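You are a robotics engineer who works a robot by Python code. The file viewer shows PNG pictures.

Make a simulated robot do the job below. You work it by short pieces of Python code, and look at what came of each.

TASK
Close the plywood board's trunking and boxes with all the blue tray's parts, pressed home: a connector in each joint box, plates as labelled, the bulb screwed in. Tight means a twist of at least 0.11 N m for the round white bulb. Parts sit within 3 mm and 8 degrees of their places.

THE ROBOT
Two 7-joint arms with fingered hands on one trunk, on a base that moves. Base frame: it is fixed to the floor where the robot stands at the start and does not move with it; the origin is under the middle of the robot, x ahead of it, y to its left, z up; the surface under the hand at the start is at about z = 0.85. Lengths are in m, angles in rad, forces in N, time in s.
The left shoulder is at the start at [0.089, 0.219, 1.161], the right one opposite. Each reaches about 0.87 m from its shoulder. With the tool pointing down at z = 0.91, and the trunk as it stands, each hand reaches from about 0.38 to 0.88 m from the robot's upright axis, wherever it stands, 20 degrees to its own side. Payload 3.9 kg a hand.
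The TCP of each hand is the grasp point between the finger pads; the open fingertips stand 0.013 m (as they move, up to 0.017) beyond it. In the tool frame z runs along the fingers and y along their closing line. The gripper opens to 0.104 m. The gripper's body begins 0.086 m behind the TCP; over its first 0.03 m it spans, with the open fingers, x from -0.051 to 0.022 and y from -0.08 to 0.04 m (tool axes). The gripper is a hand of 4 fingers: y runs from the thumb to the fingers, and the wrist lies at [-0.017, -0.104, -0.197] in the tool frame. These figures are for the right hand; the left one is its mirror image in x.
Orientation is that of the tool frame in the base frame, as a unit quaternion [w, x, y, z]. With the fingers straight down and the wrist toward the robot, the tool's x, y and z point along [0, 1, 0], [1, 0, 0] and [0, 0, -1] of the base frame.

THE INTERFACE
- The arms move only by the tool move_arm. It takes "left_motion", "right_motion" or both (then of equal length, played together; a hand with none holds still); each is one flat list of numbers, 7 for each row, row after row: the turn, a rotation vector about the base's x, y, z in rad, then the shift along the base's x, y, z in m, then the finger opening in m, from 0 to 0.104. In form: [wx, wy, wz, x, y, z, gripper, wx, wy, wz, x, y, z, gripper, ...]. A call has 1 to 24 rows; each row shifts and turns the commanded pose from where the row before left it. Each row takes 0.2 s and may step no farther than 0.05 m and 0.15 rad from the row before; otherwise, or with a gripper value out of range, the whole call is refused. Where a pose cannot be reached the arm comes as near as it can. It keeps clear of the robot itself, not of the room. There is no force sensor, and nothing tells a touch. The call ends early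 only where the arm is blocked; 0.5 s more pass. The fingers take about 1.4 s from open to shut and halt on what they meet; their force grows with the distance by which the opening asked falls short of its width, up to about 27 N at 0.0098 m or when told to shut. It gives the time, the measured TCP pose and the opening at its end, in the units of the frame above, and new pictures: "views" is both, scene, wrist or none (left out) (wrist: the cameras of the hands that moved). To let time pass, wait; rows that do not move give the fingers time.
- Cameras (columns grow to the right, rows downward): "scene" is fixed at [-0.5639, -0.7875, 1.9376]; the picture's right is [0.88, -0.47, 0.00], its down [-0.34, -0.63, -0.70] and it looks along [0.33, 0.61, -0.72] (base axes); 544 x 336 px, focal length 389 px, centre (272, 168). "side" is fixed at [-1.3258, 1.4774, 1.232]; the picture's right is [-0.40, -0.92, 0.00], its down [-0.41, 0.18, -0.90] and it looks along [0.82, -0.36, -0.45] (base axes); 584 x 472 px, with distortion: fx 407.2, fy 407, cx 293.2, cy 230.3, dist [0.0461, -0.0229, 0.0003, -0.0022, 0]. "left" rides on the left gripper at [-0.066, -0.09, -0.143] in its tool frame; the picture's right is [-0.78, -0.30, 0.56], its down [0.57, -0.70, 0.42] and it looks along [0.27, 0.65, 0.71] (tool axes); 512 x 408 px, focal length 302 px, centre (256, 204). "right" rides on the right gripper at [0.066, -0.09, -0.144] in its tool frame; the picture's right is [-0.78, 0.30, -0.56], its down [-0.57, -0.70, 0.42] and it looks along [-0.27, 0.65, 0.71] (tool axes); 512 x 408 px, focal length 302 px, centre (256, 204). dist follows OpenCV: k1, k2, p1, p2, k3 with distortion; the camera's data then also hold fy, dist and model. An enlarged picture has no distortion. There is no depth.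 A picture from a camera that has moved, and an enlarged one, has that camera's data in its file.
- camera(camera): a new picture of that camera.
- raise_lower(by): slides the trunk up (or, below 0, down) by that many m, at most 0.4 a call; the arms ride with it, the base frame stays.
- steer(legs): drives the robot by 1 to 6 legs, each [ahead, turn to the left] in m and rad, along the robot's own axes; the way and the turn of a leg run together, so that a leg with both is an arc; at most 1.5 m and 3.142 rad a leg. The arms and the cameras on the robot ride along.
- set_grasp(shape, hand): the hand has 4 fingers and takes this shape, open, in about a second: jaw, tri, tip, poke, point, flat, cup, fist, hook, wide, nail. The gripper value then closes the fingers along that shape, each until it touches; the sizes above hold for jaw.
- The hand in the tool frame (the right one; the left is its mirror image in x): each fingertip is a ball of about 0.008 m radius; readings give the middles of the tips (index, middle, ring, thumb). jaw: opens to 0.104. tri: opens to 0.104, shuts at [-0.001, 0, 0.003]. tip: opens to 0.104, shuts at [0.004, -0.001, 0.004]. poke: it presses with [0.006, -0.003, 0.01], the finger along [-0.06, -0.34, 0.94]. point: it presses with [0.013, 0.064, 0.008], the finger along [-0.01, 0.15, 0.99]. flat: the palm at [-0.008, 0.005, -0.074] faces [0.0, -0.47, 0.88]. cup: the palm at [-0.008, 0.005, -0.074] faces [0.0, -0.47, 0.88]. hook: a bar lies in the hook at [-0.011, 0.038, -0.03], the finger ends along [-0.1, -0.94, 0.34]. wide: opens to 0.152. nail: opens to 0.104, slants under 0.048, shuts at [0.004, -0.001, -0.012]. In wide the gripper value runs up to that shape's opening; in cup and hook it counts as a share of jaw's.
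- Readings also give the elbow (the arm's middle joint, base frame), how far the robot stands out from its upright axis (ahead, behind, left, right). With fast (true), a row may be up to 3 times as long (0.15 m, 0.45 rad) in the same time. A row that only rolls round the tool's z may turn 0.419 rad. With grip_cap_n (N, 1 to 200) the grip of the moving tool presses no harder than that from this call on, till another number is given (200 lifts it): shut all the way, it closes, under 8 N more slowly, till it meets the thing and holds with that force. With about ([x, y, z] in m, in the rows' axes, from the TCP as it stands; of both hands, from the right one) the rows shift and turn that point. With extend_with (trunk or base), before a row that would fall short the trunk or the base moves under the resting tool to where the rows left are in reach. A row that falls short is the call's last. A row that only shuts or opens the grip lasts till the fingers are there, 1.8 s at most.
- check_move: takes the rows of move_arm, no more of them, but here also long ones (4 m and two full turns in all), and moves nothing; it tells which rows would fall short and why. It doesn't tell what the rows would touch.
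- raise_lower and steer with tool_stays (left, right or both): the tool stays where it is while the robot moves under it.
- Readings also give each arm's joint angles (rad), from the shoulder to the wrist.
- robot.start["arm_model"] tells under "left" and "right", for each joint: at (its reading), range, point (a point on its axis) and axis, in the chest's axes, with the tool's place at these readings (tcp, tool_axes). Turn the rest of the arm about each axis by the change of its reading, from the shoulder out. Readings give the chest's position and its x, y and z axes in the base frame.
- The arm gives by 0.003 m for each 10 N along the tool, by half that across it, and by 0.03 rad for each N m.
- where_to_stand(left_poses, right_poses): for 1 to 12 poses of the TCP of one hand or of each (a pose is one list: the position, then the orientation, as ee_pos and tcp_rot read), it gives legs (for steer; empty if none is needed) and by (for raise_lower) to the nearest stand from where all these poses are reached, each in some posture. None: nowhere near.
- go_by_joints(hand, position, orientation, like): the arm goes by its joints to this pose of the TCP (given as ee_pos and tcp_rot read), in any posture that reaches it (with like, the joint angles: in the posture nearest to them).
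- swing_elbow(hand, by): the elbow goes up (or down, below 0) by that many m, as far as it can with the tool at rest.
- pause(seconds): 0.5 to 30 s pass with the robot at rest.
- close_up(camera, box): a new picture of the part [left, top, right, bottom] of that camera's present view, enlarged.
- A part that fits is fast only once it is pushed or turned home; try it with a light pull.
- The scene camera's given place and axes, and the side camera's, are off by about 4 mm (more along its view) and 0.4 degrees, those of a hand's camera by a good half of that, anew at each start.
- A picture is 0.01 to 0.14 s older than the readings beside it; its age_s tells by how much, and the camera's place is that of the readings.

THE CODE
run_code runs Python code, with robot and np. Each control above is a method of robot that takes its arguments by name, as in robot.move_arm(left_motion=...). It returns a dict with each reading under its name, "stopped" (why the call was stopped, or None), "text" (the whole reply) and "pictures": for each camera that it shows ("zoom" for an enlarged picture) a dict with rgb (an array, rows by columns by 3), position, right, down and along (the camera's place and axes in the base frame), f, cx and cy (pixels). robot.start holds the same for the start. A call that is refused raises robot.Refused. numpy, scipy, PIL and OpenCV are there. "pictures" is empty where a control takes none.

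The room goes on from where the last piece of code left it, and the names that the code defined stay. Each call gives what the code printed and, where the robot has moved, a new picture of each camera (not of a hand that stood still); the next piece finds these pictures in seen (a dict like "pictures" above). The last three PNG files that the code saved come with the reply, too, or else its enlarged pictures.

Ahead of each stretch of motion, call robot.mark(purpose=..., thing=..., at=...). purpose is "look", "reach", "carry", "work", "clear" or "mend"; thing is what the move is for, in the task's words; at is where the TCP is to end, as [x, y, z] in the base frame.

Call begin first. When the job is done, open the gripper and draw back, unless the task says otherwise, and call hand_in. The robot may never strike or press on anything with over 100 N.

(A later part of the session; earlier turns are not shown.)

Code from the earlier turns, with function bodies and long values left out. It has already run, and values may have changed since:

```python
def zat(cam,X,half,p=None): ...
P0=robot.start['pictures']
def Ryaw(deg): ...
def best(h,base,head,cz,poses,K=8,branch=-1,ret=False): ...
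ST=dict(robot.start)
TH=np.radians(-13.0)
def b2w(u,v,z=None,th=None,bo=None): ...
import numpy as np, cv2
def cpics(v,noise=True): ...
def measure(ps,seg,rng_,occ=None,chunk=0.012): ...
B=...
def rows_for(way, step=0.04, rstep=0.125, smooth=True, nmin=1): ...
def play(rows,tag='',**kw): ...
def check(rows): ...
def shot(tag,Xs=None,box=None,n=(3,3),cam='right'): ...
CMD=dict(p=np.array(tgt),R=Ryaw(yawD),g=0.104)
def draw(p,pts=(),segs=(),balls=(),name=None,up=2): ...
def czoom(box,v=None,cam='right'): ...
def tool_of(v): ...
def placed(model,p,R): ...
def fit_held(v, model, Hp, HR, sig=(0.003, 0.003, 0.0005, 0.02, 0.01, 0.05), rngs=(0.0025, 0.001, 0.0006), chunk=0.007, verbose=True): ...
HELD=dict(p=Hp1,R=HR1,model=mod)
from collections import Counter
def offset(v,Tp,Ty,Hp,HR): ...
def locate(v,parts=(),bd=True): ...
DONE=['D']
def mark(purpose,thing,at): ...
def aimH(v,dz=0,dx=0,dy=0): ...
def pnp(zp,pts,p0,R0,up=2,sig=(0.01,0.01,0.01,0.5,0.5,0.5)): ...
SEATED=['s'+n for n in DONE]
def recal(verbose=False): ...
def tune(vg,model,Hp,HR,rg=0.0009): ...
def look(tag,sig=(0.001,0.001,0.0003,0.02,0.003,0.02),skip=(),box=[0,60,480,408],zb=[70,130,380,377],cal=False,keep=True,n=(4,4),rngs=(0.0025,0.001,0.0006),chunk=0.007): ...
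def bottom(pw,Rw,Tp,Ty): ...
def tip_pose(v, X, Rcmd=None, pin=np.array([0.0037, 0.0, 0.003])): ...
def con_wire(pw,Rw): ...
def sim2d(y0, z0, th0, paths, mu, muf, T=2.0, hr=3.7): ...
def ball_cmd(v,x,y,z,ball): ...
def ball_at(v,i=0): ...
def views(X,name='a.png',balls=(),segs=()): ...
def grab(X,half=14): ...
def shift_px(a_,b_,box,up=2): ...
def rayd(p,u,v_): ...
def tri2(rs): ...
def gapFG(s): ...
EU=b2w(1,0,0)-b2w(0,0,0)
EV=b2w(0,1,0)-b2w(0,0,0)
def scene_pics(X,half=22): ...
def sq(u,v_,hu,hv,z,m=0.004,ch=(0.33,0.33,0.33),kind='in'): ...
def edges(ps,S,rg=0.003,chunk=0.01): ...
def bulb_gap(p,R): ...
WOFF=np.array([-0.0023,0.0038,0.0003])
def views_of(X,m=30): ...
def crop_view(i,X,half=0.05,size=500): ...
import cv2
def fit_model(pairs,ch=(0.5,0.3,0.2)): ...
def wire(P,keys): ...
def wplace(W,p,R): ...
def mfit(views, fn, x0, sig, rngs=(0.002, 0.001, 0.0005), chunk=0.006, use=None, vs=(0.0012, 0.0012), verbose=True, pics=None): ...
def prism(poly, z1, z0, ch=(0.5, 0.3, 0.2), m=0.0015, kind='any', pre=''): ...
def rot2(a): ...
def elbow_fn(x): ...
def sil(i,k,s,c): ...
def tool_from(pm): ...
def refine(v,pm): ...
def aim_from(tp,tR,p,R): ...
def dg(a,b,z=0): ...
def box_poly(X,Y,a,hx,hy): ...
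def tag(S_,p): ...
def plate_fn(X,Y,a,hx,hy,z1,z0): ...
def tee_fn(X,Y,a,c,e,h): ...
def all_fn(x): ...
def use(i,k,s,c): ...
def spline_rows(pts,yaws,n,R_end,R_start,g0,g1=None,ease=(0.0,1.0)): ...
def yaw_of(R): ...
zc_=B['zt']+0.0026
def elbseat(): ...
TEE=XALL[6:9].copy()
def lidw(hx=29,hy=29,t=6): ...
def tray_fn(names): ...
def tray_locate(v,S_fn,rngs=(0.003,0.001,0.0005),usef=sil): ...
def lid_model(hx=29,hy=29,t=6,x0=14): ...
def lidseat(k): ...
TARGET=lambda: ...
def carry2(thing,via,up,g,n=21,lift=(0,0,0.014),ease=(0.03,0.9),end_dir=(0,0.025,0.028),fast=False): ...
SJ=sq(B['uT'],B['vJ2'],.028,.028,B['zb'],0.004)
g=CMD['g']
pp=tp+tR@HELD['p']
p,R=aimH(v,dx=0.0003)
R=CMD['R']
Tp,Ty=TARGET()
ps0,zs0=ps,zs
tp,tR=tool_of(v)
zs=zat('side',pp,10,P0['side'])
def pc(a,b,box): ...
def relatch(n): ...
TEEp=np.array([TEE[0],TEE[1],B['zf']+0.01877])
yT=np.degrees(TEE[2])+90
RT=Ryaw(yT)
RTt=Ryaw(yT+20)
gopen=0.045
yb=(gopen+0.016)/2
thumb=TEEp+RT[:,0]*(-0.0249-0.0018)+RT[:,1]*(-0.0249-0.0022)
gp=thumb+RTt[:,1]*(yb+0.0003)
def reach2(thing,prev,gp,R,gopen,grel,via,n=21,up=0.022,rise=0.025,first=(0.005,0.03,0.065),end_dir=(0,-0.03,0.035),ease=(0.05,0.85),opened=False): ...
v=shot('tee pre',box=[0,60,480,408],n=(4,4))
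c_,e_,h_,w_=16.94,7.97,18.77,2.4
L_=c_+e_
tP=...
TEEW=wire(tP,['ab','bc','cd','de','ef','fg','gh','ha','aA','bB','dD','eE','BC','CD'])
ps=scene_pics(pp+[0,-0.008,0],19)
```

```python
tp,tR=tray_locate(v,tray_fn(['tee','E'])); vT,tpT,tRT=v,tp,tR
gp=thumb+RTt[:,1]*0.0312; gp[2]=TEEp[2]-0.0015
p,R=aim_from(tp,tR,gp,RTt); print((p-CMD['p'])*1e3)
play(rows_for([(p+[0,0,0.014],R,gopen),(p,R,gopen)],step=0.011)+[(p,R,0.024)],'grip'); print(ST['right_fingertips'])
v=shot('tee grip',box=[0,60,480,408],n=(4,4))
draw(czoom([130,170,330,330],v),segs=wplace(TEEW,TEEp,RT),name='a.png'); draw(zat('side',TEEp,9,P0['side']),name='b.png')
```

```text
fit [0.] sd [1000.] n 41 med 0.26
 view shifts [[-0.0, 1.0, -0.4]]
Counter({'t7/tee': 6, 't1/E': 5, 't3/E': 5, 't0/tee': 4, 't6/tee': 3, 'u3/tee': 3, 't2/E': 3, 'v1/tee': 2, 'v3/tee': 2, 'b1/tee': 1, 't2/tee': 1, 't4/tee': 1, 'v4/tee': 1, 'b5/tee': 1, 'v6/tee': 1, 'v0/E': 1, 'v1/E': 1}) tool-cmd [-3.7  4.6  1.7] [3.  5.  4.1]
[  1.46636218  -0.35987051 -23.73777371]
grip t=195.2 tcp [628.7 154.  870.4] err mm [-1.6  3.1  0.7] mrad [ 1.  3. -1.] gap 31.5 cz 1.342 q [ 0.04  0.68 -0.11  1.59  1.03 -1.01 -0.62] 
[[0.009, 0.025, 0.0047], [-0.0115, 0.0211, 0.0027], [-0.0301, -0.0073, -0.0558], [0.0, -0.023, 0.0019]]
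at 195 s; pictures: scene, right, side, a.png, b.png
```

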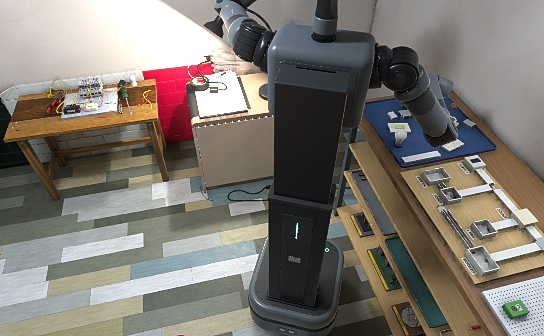

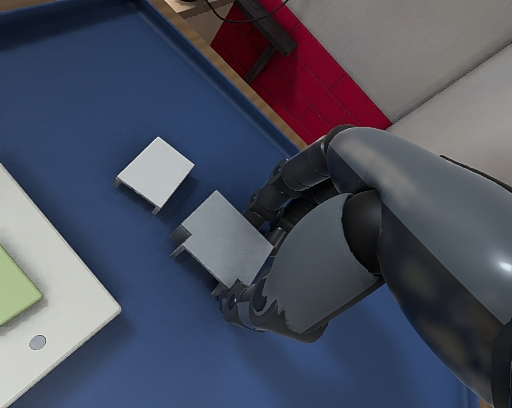

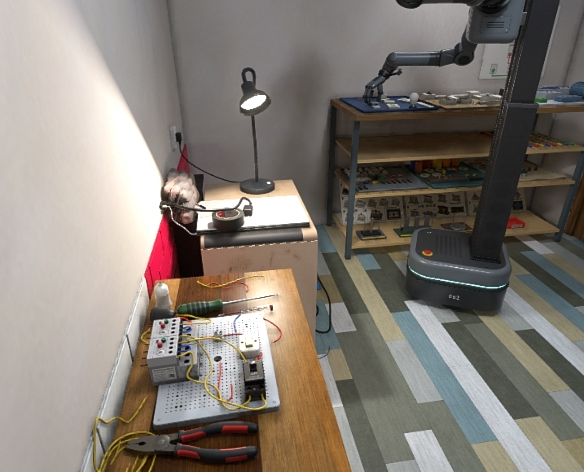

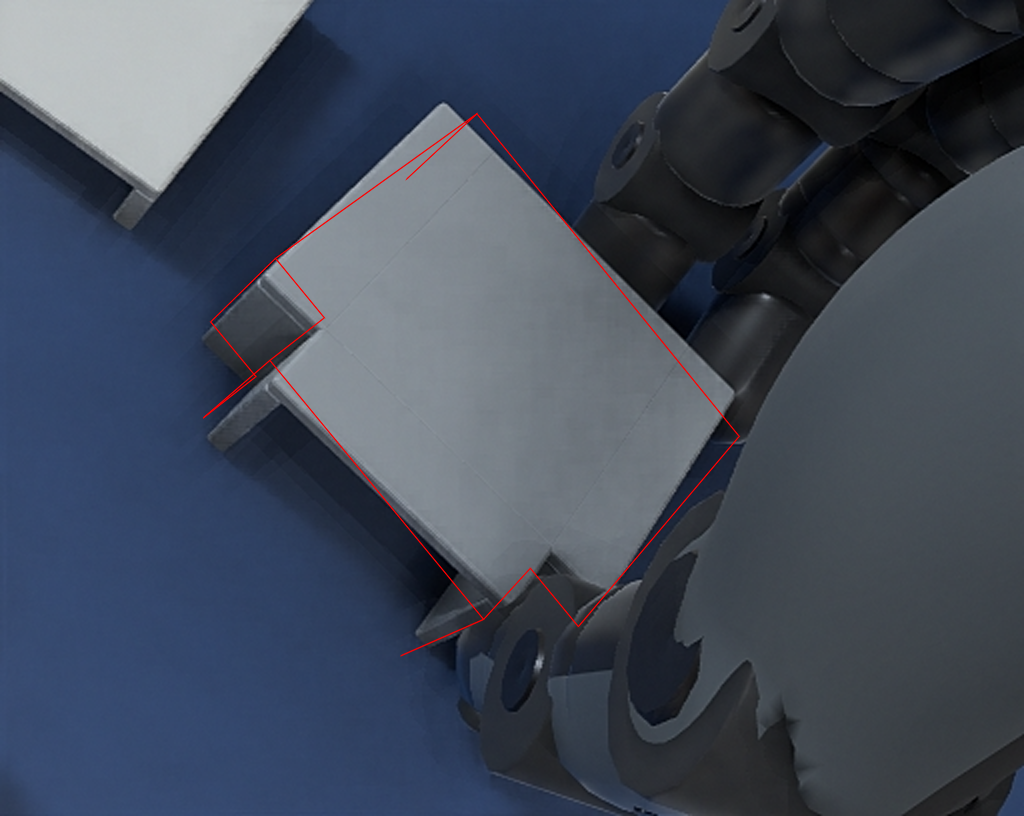

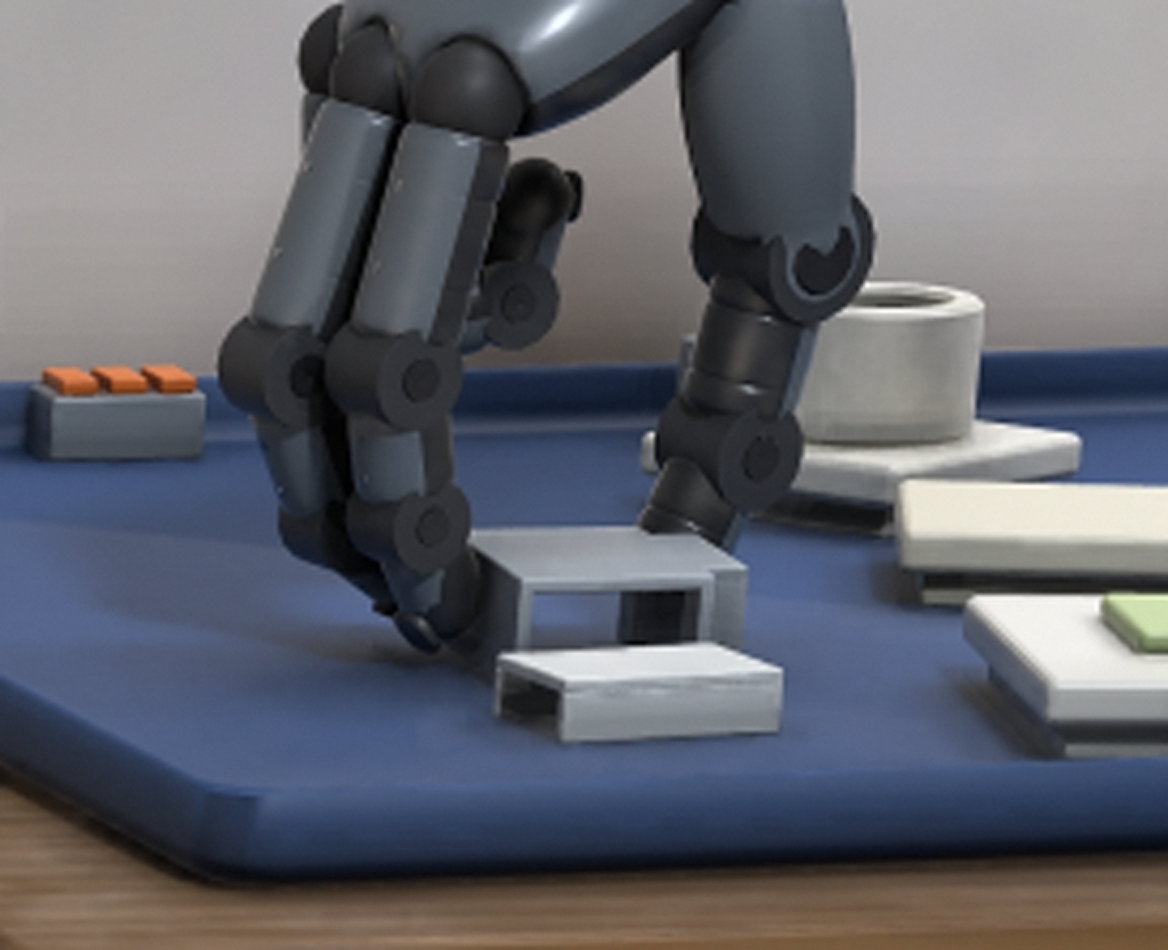

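```python
tp,tR=tray_locate(v,tray_fn(['E']))
zh=czoom([130,170,330,330],v)
pe,Re,ye=pnp(zh,[(tP['a'],(443,101)),(tP['b'],(259,277)),(tP['c'],(321,332)),(tP['d'],(267,385)),(tP['f'],(550,550)),(tP['h'],(737,397)),(tP['B'],(202,340)),(tP['D'],(206,437))],TEEp,Ryaw(yT+8),sig=(0.01,0.01,0.0005,0.005,0.005,0.5))
mT=fit_model([(tP['a'],tP['h'],(0,-1,0),'any',2,2),(tP['a'],tP['b'],(-1,0,0),'any',2,2),((c_-w_,-L_,w_),(-c_+w_,-L_,w_),(0,1,0),'any',2,2),(tP['b'],tP['B'],(-1,0,0),'any',2,1.5),
  (tP['d'],tP['D'],(-1,0,0),'any',5,1.5),((c_-w_,-L_,w_),(c_-w_,-L_,h_),(1,0,0),'any',2,1.5),(tP['h'],tP['g'],(1,0,0),'any',8,3),(tP['B'],tP['C'],(0,1,0),'any',0.8,1.5),((-c_+w_,-L_,h_),(-c_+w_,-c_,h_),(-1,0,0),'any',0.8,0.5)])
mT2=tune(vT,mT,tRT.T@(TEEp-tpT),tRT.T@RT,0.0007)
tp0,tR0=tool_of(v)
Hp,HR=fit_held(v,mT2,tR0.T@(pe-tp0),tR0.T@Re,sig=(0.003,0.003,0.002,0.004,0.004,0.05),rngs=(0.001,0.0005),chunk=0.005)
print('z by floor',(tp[2]-TEEp[2])*1e3); tune(v,mT2,Hp,HR,0.0007)
draw(zh,segs=placed(mT2,tp0+tR0@Hp,tR0@HR),name='a.png')
```

```text
fit [0.] sd [1000.] n 15 med 0.06
 view shifts [[-1.0, -0.5, -0.3]]
Counter({'t1/E': 5, 't3/E': 5, 't2/E': 3, 'v0/E': 1, 'v1/E': 1}) tool-cmd [-3.5  4.  -0.5] [ 1.3  0.8 -1.9]
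pnp [610.  161.6 873. ] yaw 71.8 x axis z -0.003 y axis z 0.002 res px [ 1  0  4  0 -2 -1  4 -3 -1  4 -3 -3 -3  0 -1  1]
edge offsets [np.float64(0.04), np.float64(-0.09), np.float64(0.21), np.float64(-0.07), np.float64(-0.06), np.float64(-0.12), np.float64(-0.05), np.float64(-0.01), np.float64(0.01)]
held: pos [18.32  4.24 -3.93] rot deg [ 0.1  -0.17 12.55] n [6 6 5 3 2 2 4 1 1] med 0.02 sd [0.  0.1 0.2 2.5 3.3 2.2]
z by floor -3.7345672267236063
edge offsets [np.float64(0.05), np.float64(-0.01), np.float64(0.02), np.float64(0.02), np.float64(-0.21), np.float64(0.04), np.float64(-0.02), np.float64(-0.03), np.float64(0.15)]
at 195 s; pictures: a.png
```

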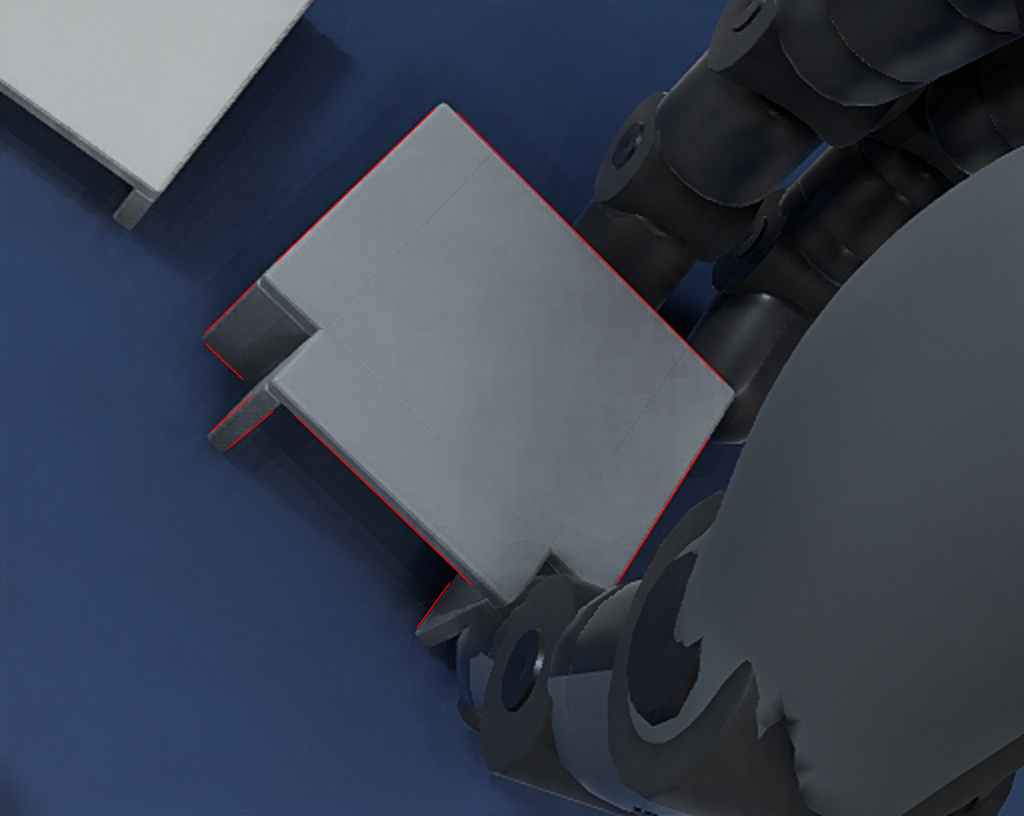

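```python
HELD.update(p=Hp,R=HR,model=[mT2[i] for i in (0,1,2,3,5,6,7)])
def teeseat(): return b2w(B['uT'],0,B['zt']+0.0048),np.degrees(TH)
TARGET=teeseat
a=CMD['p']
carry2('tee fitting',[a+[0,-0.02,0.06],[0.62,0.0,0.962],[0.60,-0.2,0.965]],0.025,0.024,n=15,end_dir=(0.003,0.025,0.035),ease=(0.05,0.88))
v=look('tee hover',sig=(0.001,0.001,0.0008,0.03,0.03,0.03),rngs=(0.002,0.001,0.0005),chunk=0.005,zb=[130,170,330,330]); print(Counter(o[0] for o in v['obs']))
tp,tR=tool_of(v); pp=tp+tR@HELD['p']; RR=tR@HELD['R']
ps=scene_pics(pp+[0,0,-0.012],19); draw(ps[0],segs=wplace(TEEW,pp,RR)[:8],name='b.png')
```

```text
step 0.0368 turn 0.119
hover t=199.3 tcp [ 585.1 -350.3  903.5] err mm [-3.4  2.3  0.4] mrad [3. 5. 2.] gap 28.8 cz 1.342 q [-0.79  0.31  0.75  1.88  0.7  -0.85  0.1 ] 
[[0.009, 0.025, 0.0047], [-0.0109, 0.0209, 0.004], [-0.03, -0.005, -0.0646], [0.0005, -0.0229, 0.0032]]
located with 13 edges, view noise [ 0.7  0.5 -0.2  0.3  0.9 -0.4]
held: pos [18.85  4.45 -3.18] rot deg [ 0.53 -0.8  11.73] n [8 6 5 3 3 5 1] med 0.02 sd [0.1 0.1 0.2 3.1 5.2 2.9]
part - seat (x along, y across, up) mm [ 0.41 -0.18 24.47] turn deg [ 0.5  -0.51  0.91]  tool-cmd [-2.6  3.7  0.5] [3.3 1.9 1.6]
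Counter({'sD_2': 3, 'sA_3': 3, 'sA_2': 2, 'sF_2': 2, 'sF_3': 2, 'sD_3': 1})
at 199 s; pictures: scene, right, side, a.png, b.png
```

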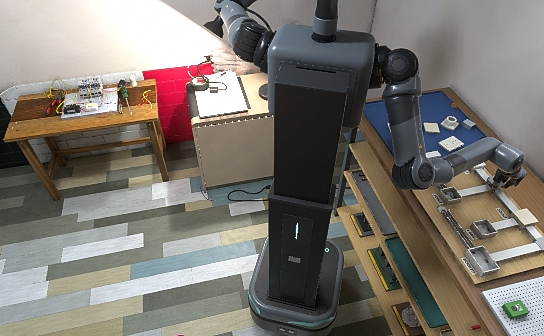

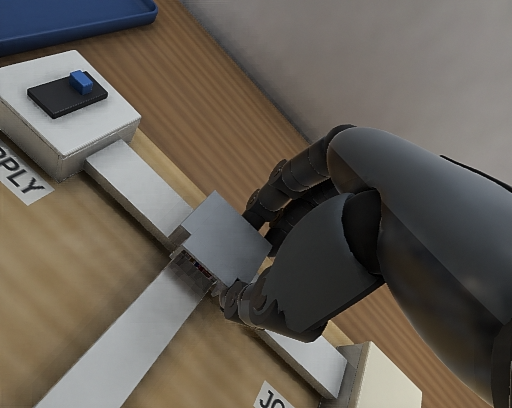

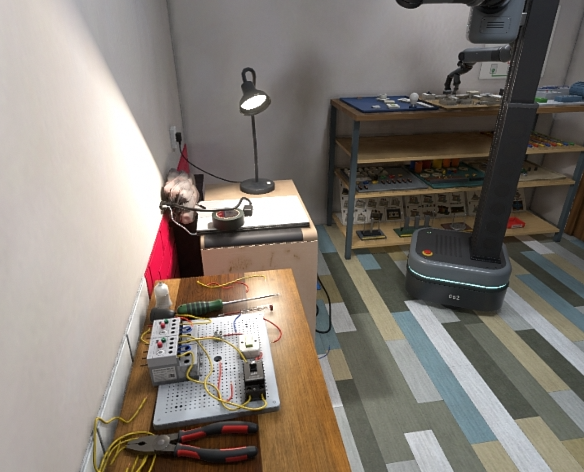

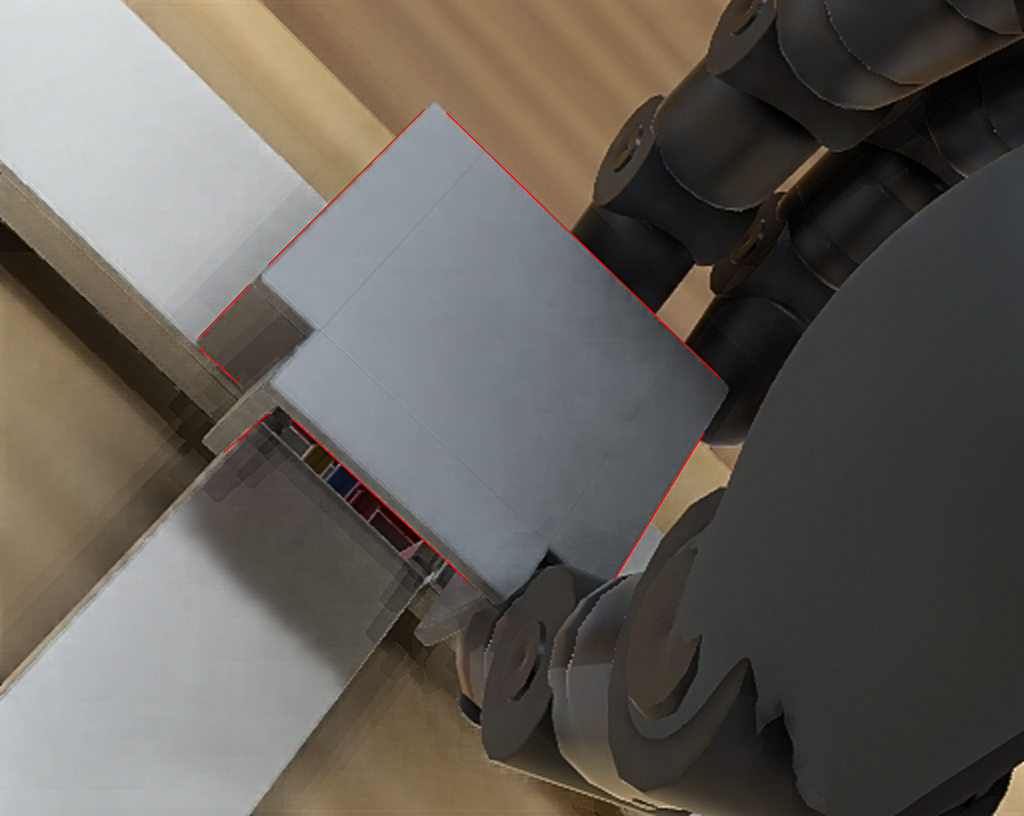

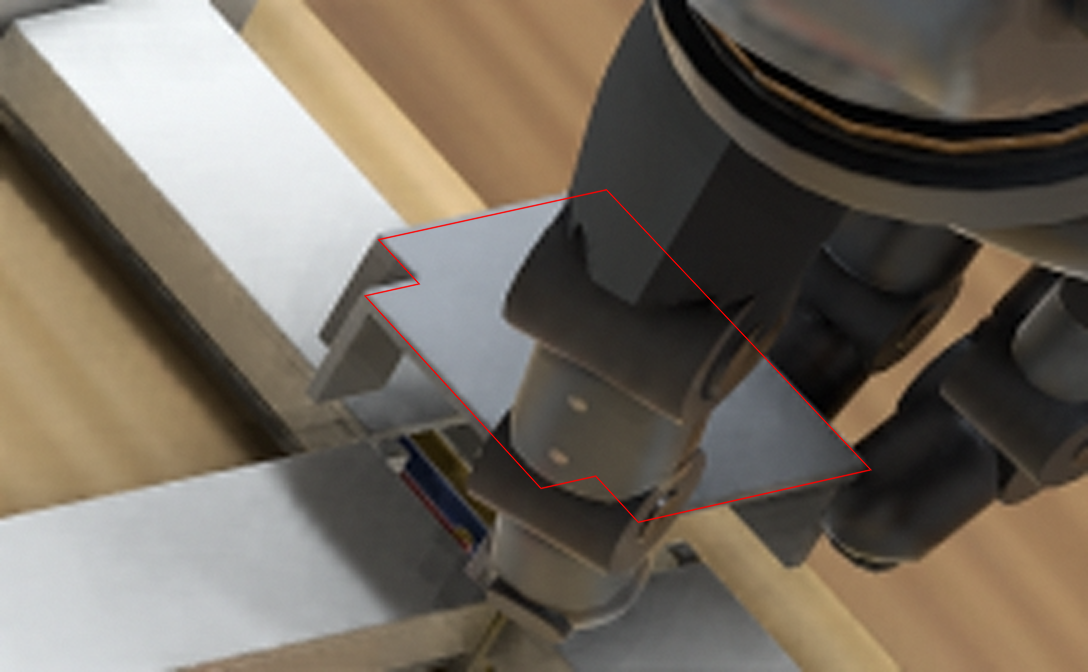

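```python
def depth_fix(v,segs,half=19,apply=True,rg=0.0012,chunk=0.006):
    tp,tR=tool_of(v); pp=tp+tR@HELD['p']; RR=tR@HELD['R']; ray=cpics(v)[0]['position']-pp; ray/=ray[2]
    ps=scene_pics(pp,half); c=ps[0]['position']; A=[];b=[]
    for s in placed(segs,pp,RR):
        o=measure(ps,s,rg,None,chunk)
        if not o: continue
        m=np.cross(s[1]-s[0],s[0]-c); m/=np.linalg.norm(m)
        e=np.median([q[1] for q in o])*(m@s[4]); A.append(m@ray); b.append(e)
    A=np.array(A);b=np.array(b); t=A@b/(A@A); print('gains',np.round(A,2),'offs',np.round(b*1e3,2),'-> up by',round(t*1e3,2),'left',np.round((b-A*t)*1e3,2))
    if apply: HELD['p']=HELD['p']+tR.T@ray*t; offset(v,*TARGET()[:2],HELD['p'],HELD['R'])
    return t
sT=fit_model([(tP['a'],tP['b'],(-1,0,0),'any',10,1.5),(tP['h'],tP['a'],(0,-1,0),'any',1.5,38),(tP['c'],tP['d'],(-1,0,0),'any',1,1),(tP['h'],tP['g'],(1,0,0),'any',2,10),(tP['d'],tP['e'],(0,1,0),'any',2,15)],ch=(0.2,0.3,0.5))
depth_fix(v,sT)
p,R=aimH(v); g=CMD['g']
play([(p+[0,0,0.0215],R,g),(p+[0,0,0.019],R,g)],'low')
v=look('tee low',sig=(0.0005,0.0005,0.0002,0.01,0.01,0.02),rngs=(0.001,0.0005),chunk=0.005,zb=[130,170,330,330]); depth_fix(v,sT)
ch=(0.1,0.2,0.7)
def cov_edges(u0,v0,u1,v1):
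    d=np.array([u1-u0,v1-v0]); d/=np.linalg.norm(d); n=np.array([-d[1],d[0]])*0.01385; N=(EU*n[0]+EV*n[1])/0.01385
    return [(b2w(u0+s*n[0],v0+s*n[1],zc_),b2w(u1+s*n[0],v1+s*n[1],zc_),'in',0,-s*N,ch) for s in (1,-1)]
ST_=dict(zip(['Fnear','Ffar','Dfar','Dnear','Aright','Aleft'],cov_edges(B['uT'],0.025,B['uT'],0.06)+cov_edges(B['uT'],-0.085,B['uT'],-0.12)+cov_edges(B['uT']-0.03,0,B['uT']-0.07,0)))
edges(cpics(v),ST_,rg=0.0008)
```

```text
gains [-0.69] offs [0.5] -> up by -0.73 left [0.]
part - seat (x along, y across, up) mm [ 0.29  0.36 23.73] turn deg [ 0.5  -0.51  0.91]  tool-cmd [-2.6  3.7  0.5] [3.3 1.9 1.6]
low t=200.1 tcp [ 584.7 -349.2  898.9] err mm [-3.2  3.5  0.7] mrad [-1.  1. -2.] gap 28.8 cz 1.343 q [-0.78  0.29  0.74  1.88  0.67 -0.83  0.11] 
located with 12 edges, view noise [ 0.2  0.6  0.   0.   0.4 -0. ]
held: pos [18.6   4.79 -2.62] rot deg [ 0.21 -0.5  11.43] n [8 6 5 2 2 5 1] med 0.03 sd [0.1 0.1 0.1 3.  4.9 3.3]
part - seat (x along, y across, up) mm [ 0.96 -0.63 18.69] turn deg [-0.43  0.29  0.28]  tool-cmd [-2.8  4.8 -0. ] [ 2.  -0.4  1.3]
gains [-0.18 -0.69] offs [-0.17 -0.01] -> up by 0.07 left [-0.16  0.04]
part - seat (x along, y across, up) mm [ 0.97 -0.68 18.76] turn deg [-0.43  0.29  0.28]  tool-cmd [-2.8  4.8 -0. ] [ 2.  -0.4  1.3]
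Fnear [0.2  0.2  0.18 0.14]
Ffar [0.09 0.14 0.15 0.13]
Dfar [0.19 0.11]
Dnear [0.15 0.17 0.21]
Aright [-0.44 -0.44]
Aleft [-0.15 -0.13 -0.13 -0.12]
at 200 s; pictures: scene, right, side, a.png
```

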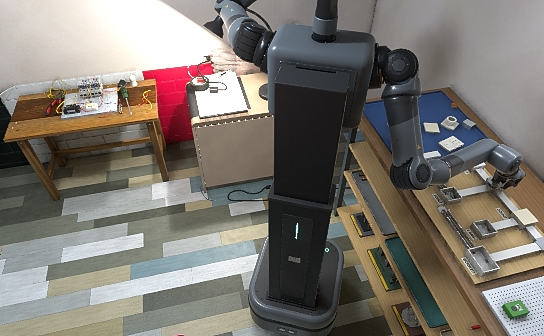

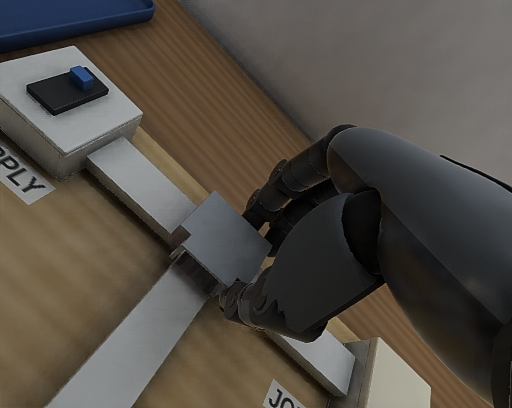

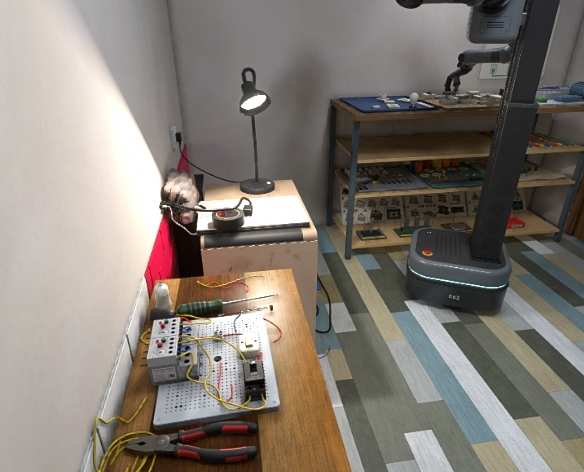

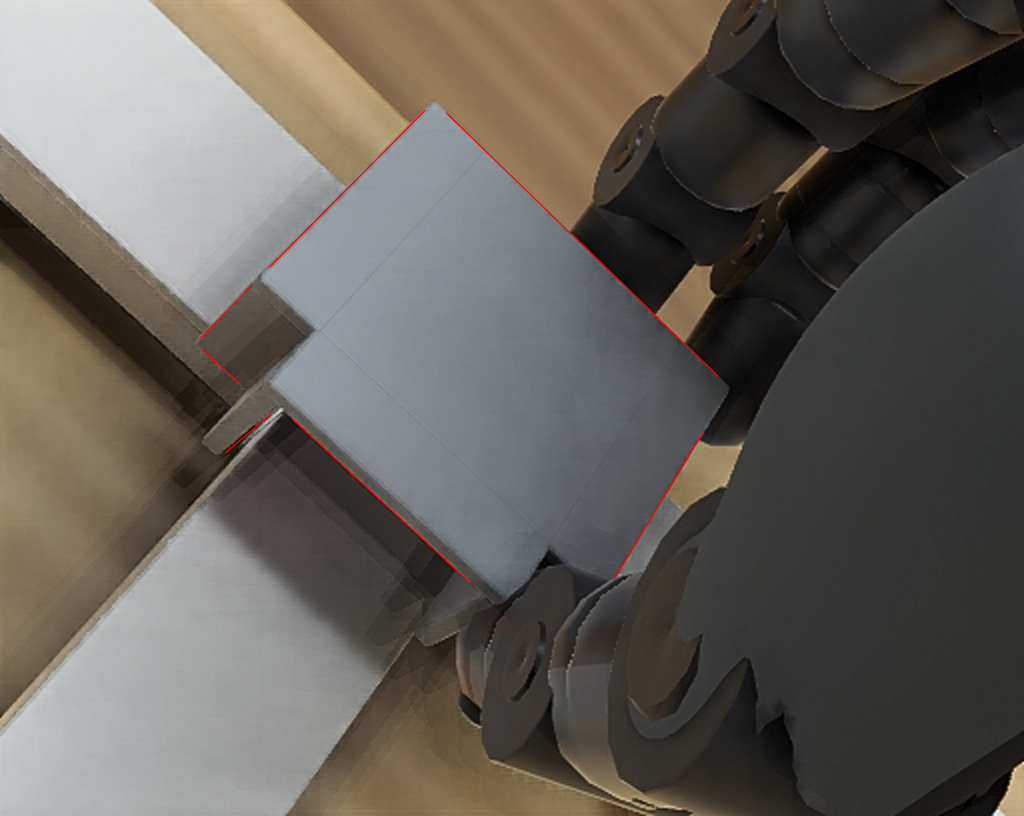

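```python
tp,tR=tool_of(v); pp=tp+tR@HELD['p']; RR=tR@HELD['R']; ray=cpics(v)[0]['position']-pp; ray/=ray[2]
ps=scene_pics(pp+RR@np.array([0.012,-0.012,0.008]),9)
im=ps[0]['rgb'].astype(float); lo,hi=np.percentile(im,2),np.percentile(im,99); pz=dict(ps[0],rgb=(np.clip((im-lo)/(hi-lo),0,1)*255).astype(np.uint8))
draw(pz,segs=wplace(TEEW,pp,RR)[:13]+list(ST_.values()),name='a.png'); draw(pz,segs=wplace(TEEW,pp+ray*0.0012,RR)[:13],name='b.png'); draw(pz,name='c.png')
```

```text
at 200 s; pictures: a.png, b.png, c.png
```

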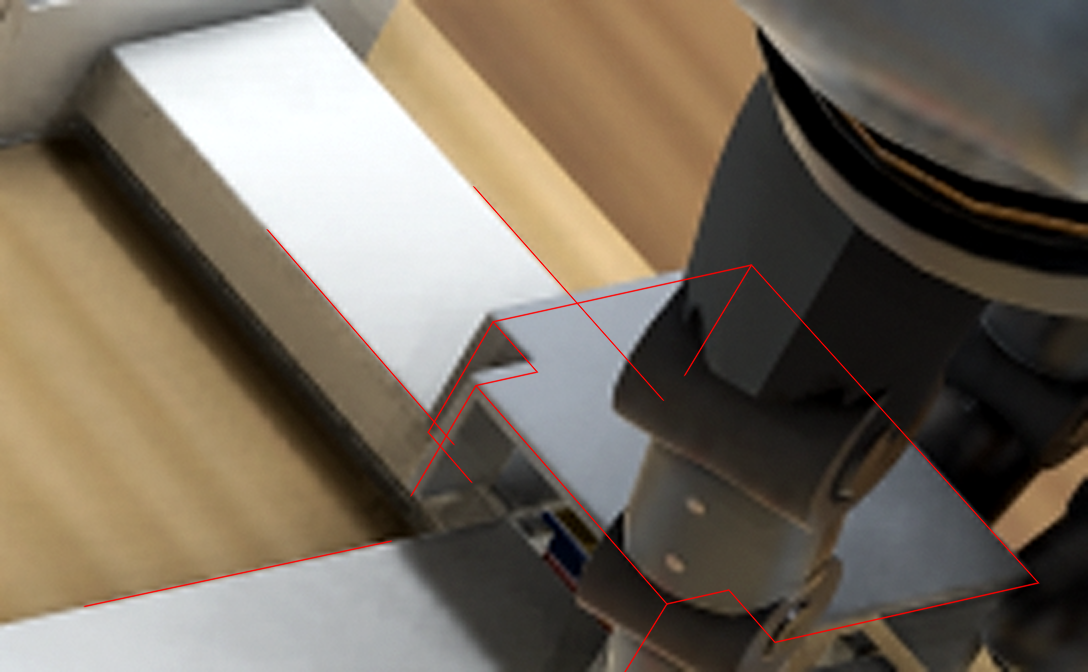

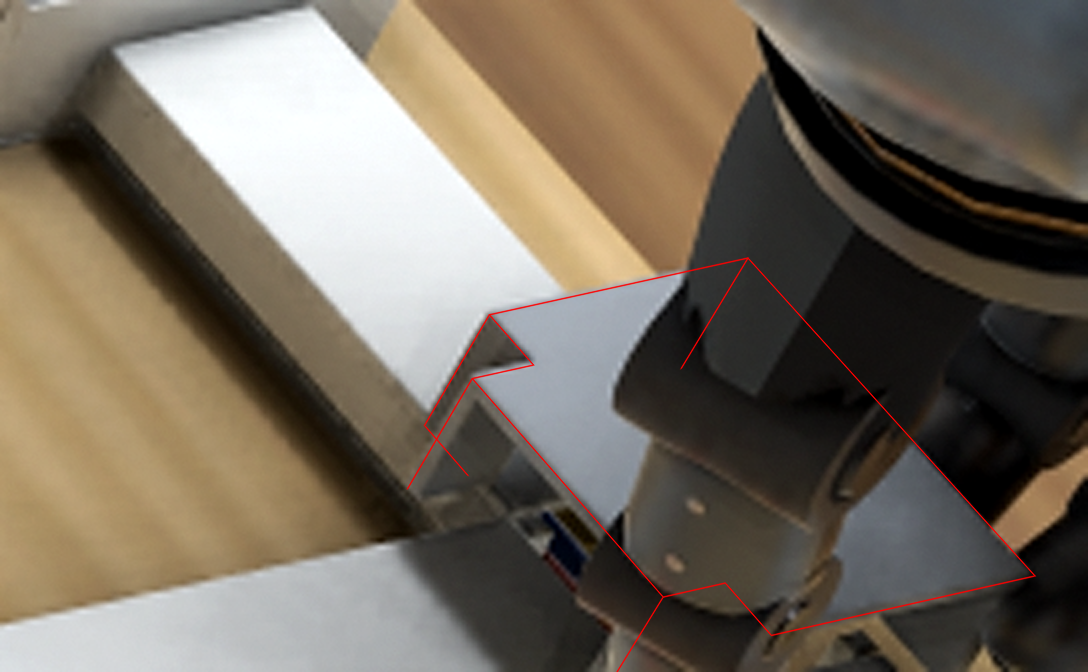

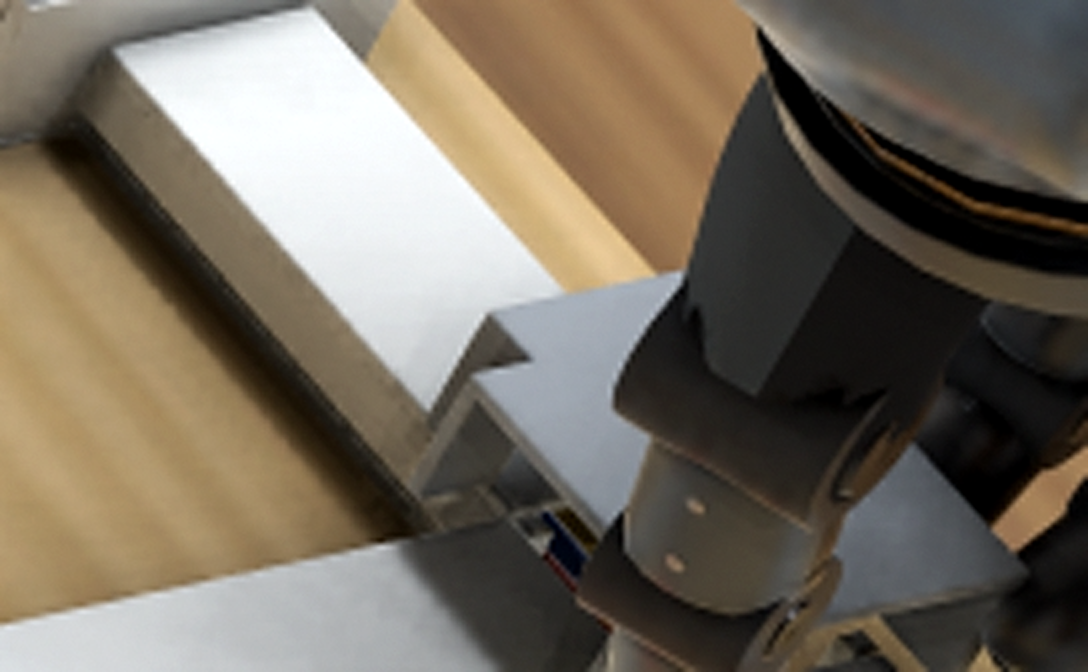

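```python
HELD['p']=HELD['p']+tR.T@ray*0.0013; offset(v,*TARGET(),HELD['p'],HELD['R'])
p,R=aimH(v,dx=-0.0001,dy=0.0001)
play([(p+[0,0,z],R,g) for z in (0.0195,0.0182,0.0175)],'low')
v=look('tee low2',sig=(0.0005,0.0005,0.00005,0.005,0.005,0.02),rngs=(0.001,0.0005),chunk=0.005,zb=[130,170,330,330])
```

```text
part - seat (x along, y across, up) mm [ 1.19 -1.65 20.06] turn deg [-0.43  0.29  0.28]  tool-cmd [-2.8  4.8 -0. ] [ 2.  -0.4  1.3]
low t=201.1 tcp [ 585.7 -350.3  897.9] err mm [-3.4  4.   2.2] mrad [1. 3. 3.] gap 28.8 cz 1.343 q [-0.78  0.3   0.74  1.86  0.68 -0.84  0.11] 
located with 12 edges, view noise [-0.2  0.3 -0.2  0.3  0.1 -0.6]
held: pos [18.98  3.92 -3.95] rot deg [ 0.7  -0.36 11.55] n [8 6 5 3 3 4 1] med 0.07 sd [0.  0.  0.  2.6 4.  3.1]
part - seat (x along, y across, up) mm [-0.04 -0.79 19.26] turn deg [ 0.53 -0.01  0.05]  tool-cmd [-3.7  5.1  1.8] [0.5 0.3 4.1]
at 201 s; pictures: scene, side, a.png
```

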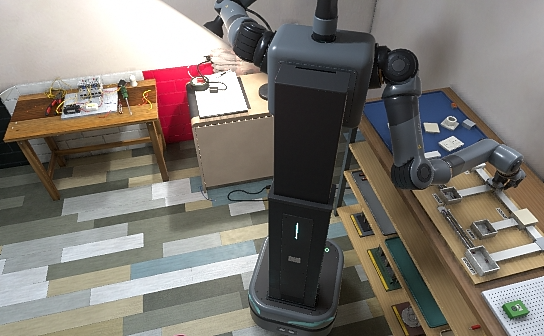

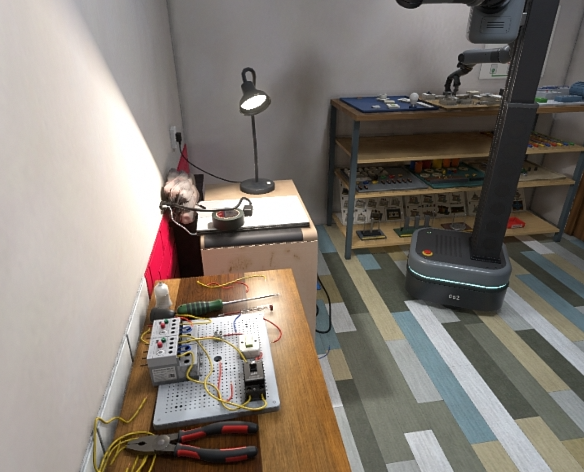

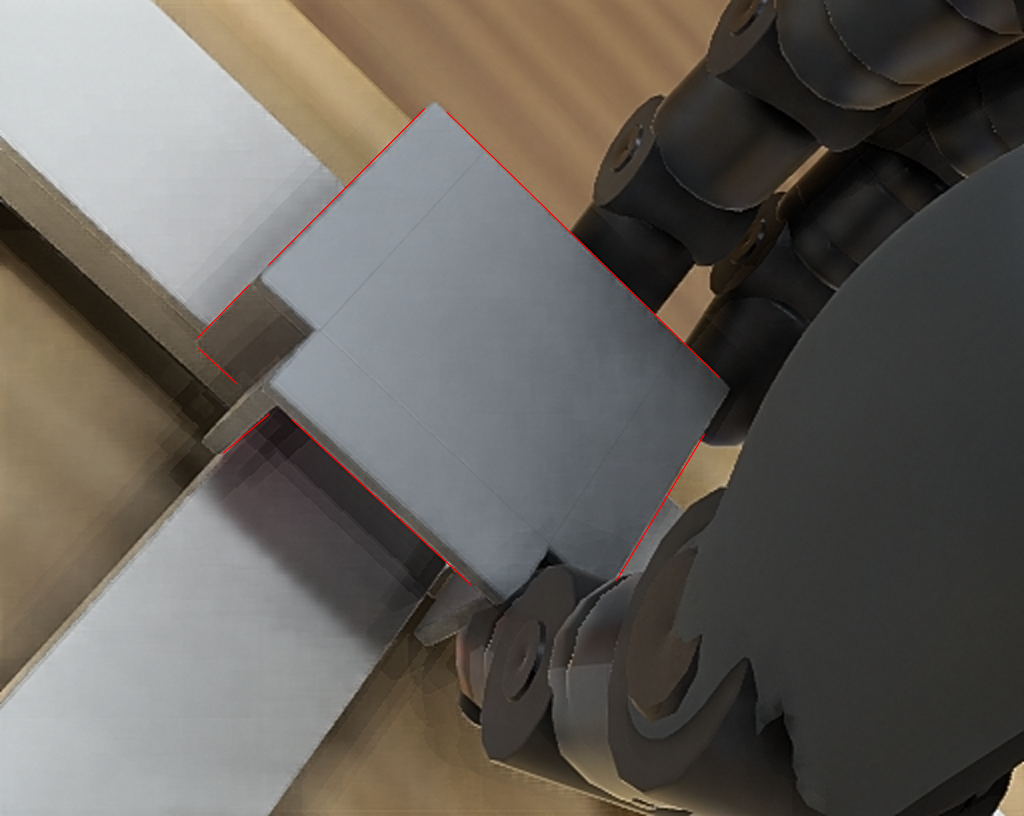

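```python
p,R=aimH(v,dx=0.0001,dy=-0.0003); R=CMD['R']; p=CMD['p']+EU*0.0005+EV*0.0001-[0,0,0.01926]
play([(p+[0,0,z],R,g) for z in (0.017,0.0145,0.011)],'in')
v=look('tee in',sig=(0.001,0.001,0.0003,0.03,0.05,0.02),rngs=(0.0015,0.001,0.0005),chunk=0.005,zb=[130,170,330,330],keep=False)
draw(zat('side',pp,10,P0['side']),name='b.png')
```

```text
in t=202.2 tcp [ 586.3 -350.9  888.8] err mm [-3.3  3.5  1.4] mrad [1. 3. 3.] gap 28.7 cz 1.343 q [-0.77  0.3   0.73  1.84  0.67 -0.82  0.1 ] 
located with 11 edges, view noise [ 0.5  0.3 -0.2  0.1  0.8  0.1]
held: pos [18.74  4.01 -3.74] rot deg [ 0.92  0.09 11.29] n [6 5 5 3 3 5 1] med 0.02 sd [0.1 0.1 0.2 3.3 5.7 2.9]
part - seat (x along, y across, up) mm [-1.17  0.31  9.74] turn deg [0.83 0.37 0.25]  tool-cmd [-3.5  4.   0.8] [-0.1  1.2  3.1]
at 202 s; pictures: scene, right, side, a.png, b.png
```

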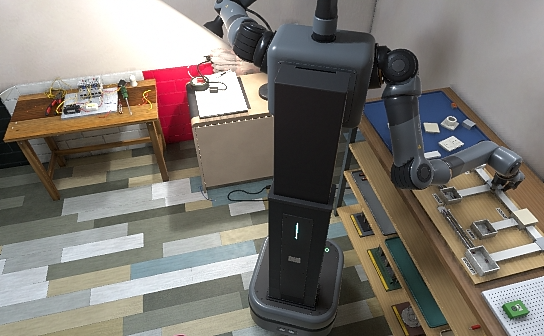

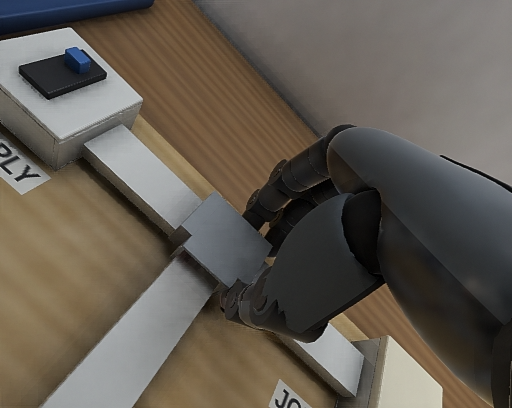

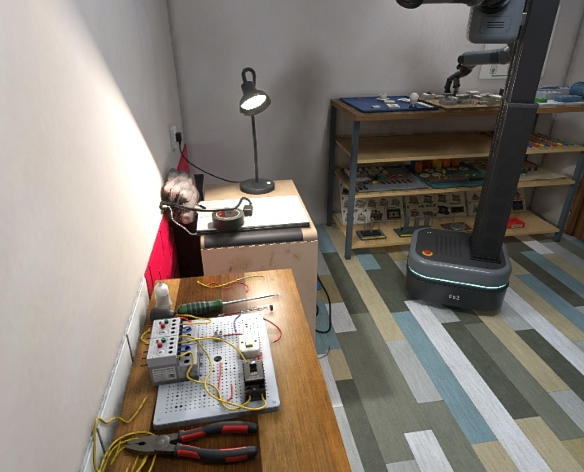

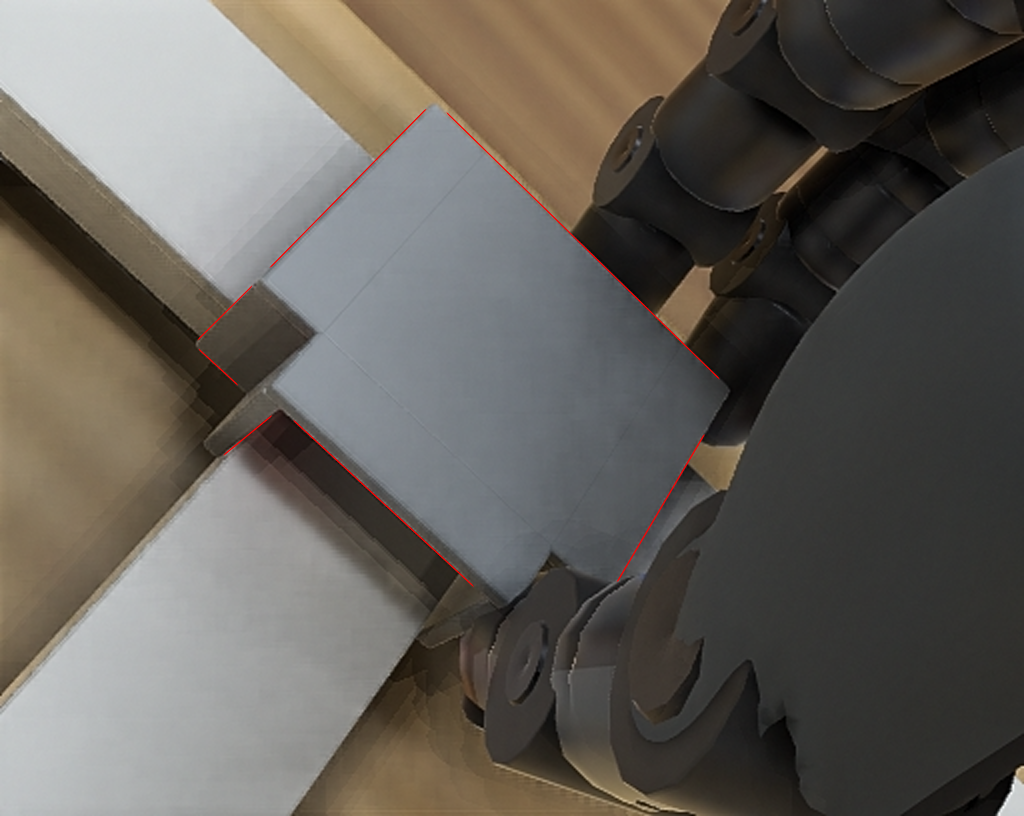

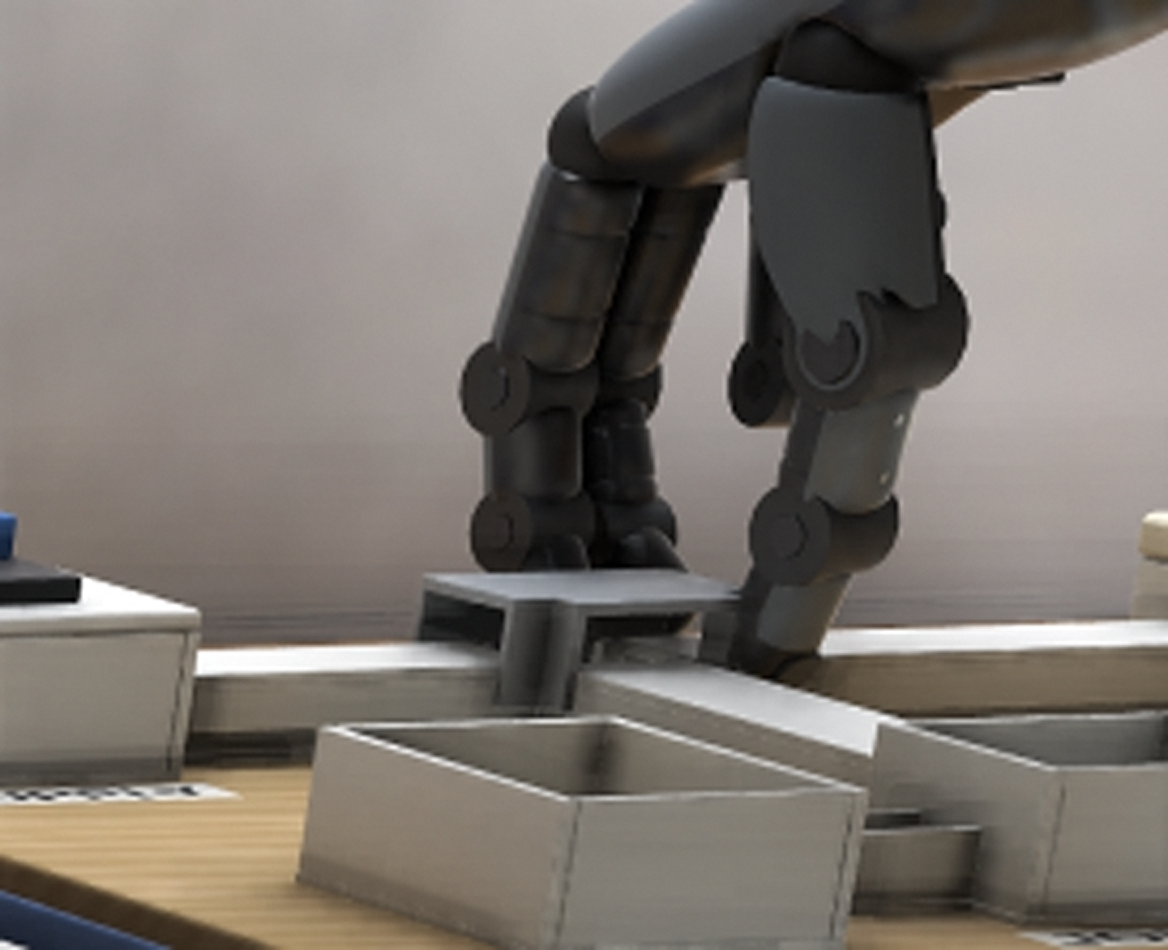

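```python
p=CMD['p']+EV*0.0008-[0,0,0.0097]; R=CMD['R']
mark('work','tee fitting',p)
play([(p+[0,0,z],R,g) for z in (0.006,0.002,-0.002,-0.007,-0.012,-0.016)],'press'); print(ST['right_fingertips'])
HELD['p']=HELD['p']+[0,0,-0.002]
v=look('tee press',sig=(0.001,0.001,0.003,0.03,0.06,0.02),rngs=(0.002,0.001,0.0005),chunk=0.005,zb=[130,170,330,330],keep=False)
zs=zat('side',pp,10,P0['side']); draw(zs,name='b.png')
Tp,Ty=TARGET(); ps=scene_pics(Tp,14); draw(ps[0],segs=wplace(TEEW,Tp,Ryaw(Ty))[:8],name='c.png')
```

```text
press t=203.9 tcp [ 588.2 -349.8  876. ] err mm [-1.6  3.8 14.3] mrad [-5. -6.  3.] gap 31.9 cz 1.342 q [-0.74  0.29  0.72  1.79  0.65 -0.78  0.09] 
[[0.0087, 0.023, 0.0043], [-0.0108, 0.0202, 0.0014], [-0.03, -0.005, -0.0646], [-0.0005, -0.0238, 0.002]]
located with 12 edges, view noise [-0.4  0.9 -0.6 -0.2  0.2 -0.4]
held: pos [18.59  3.71 -6.78] rot deg [ 2.77 -0.17 10.86] n [9 6 5 3 3 5 1] med 0.02 sd [0.1 0.1 0.2 2.9 5.4 3.1]
part - seat (x along, y across, up) mm [-0.68  0.57  0.39] turn deg [ 1.99 -0.18  0.68]  tool-cmd [-2.9  3.8 14.1] [-4.5 -9.4  3.2]
at 204 s; pictures: scene, right, left, side, a.png, b.png, c.png
```

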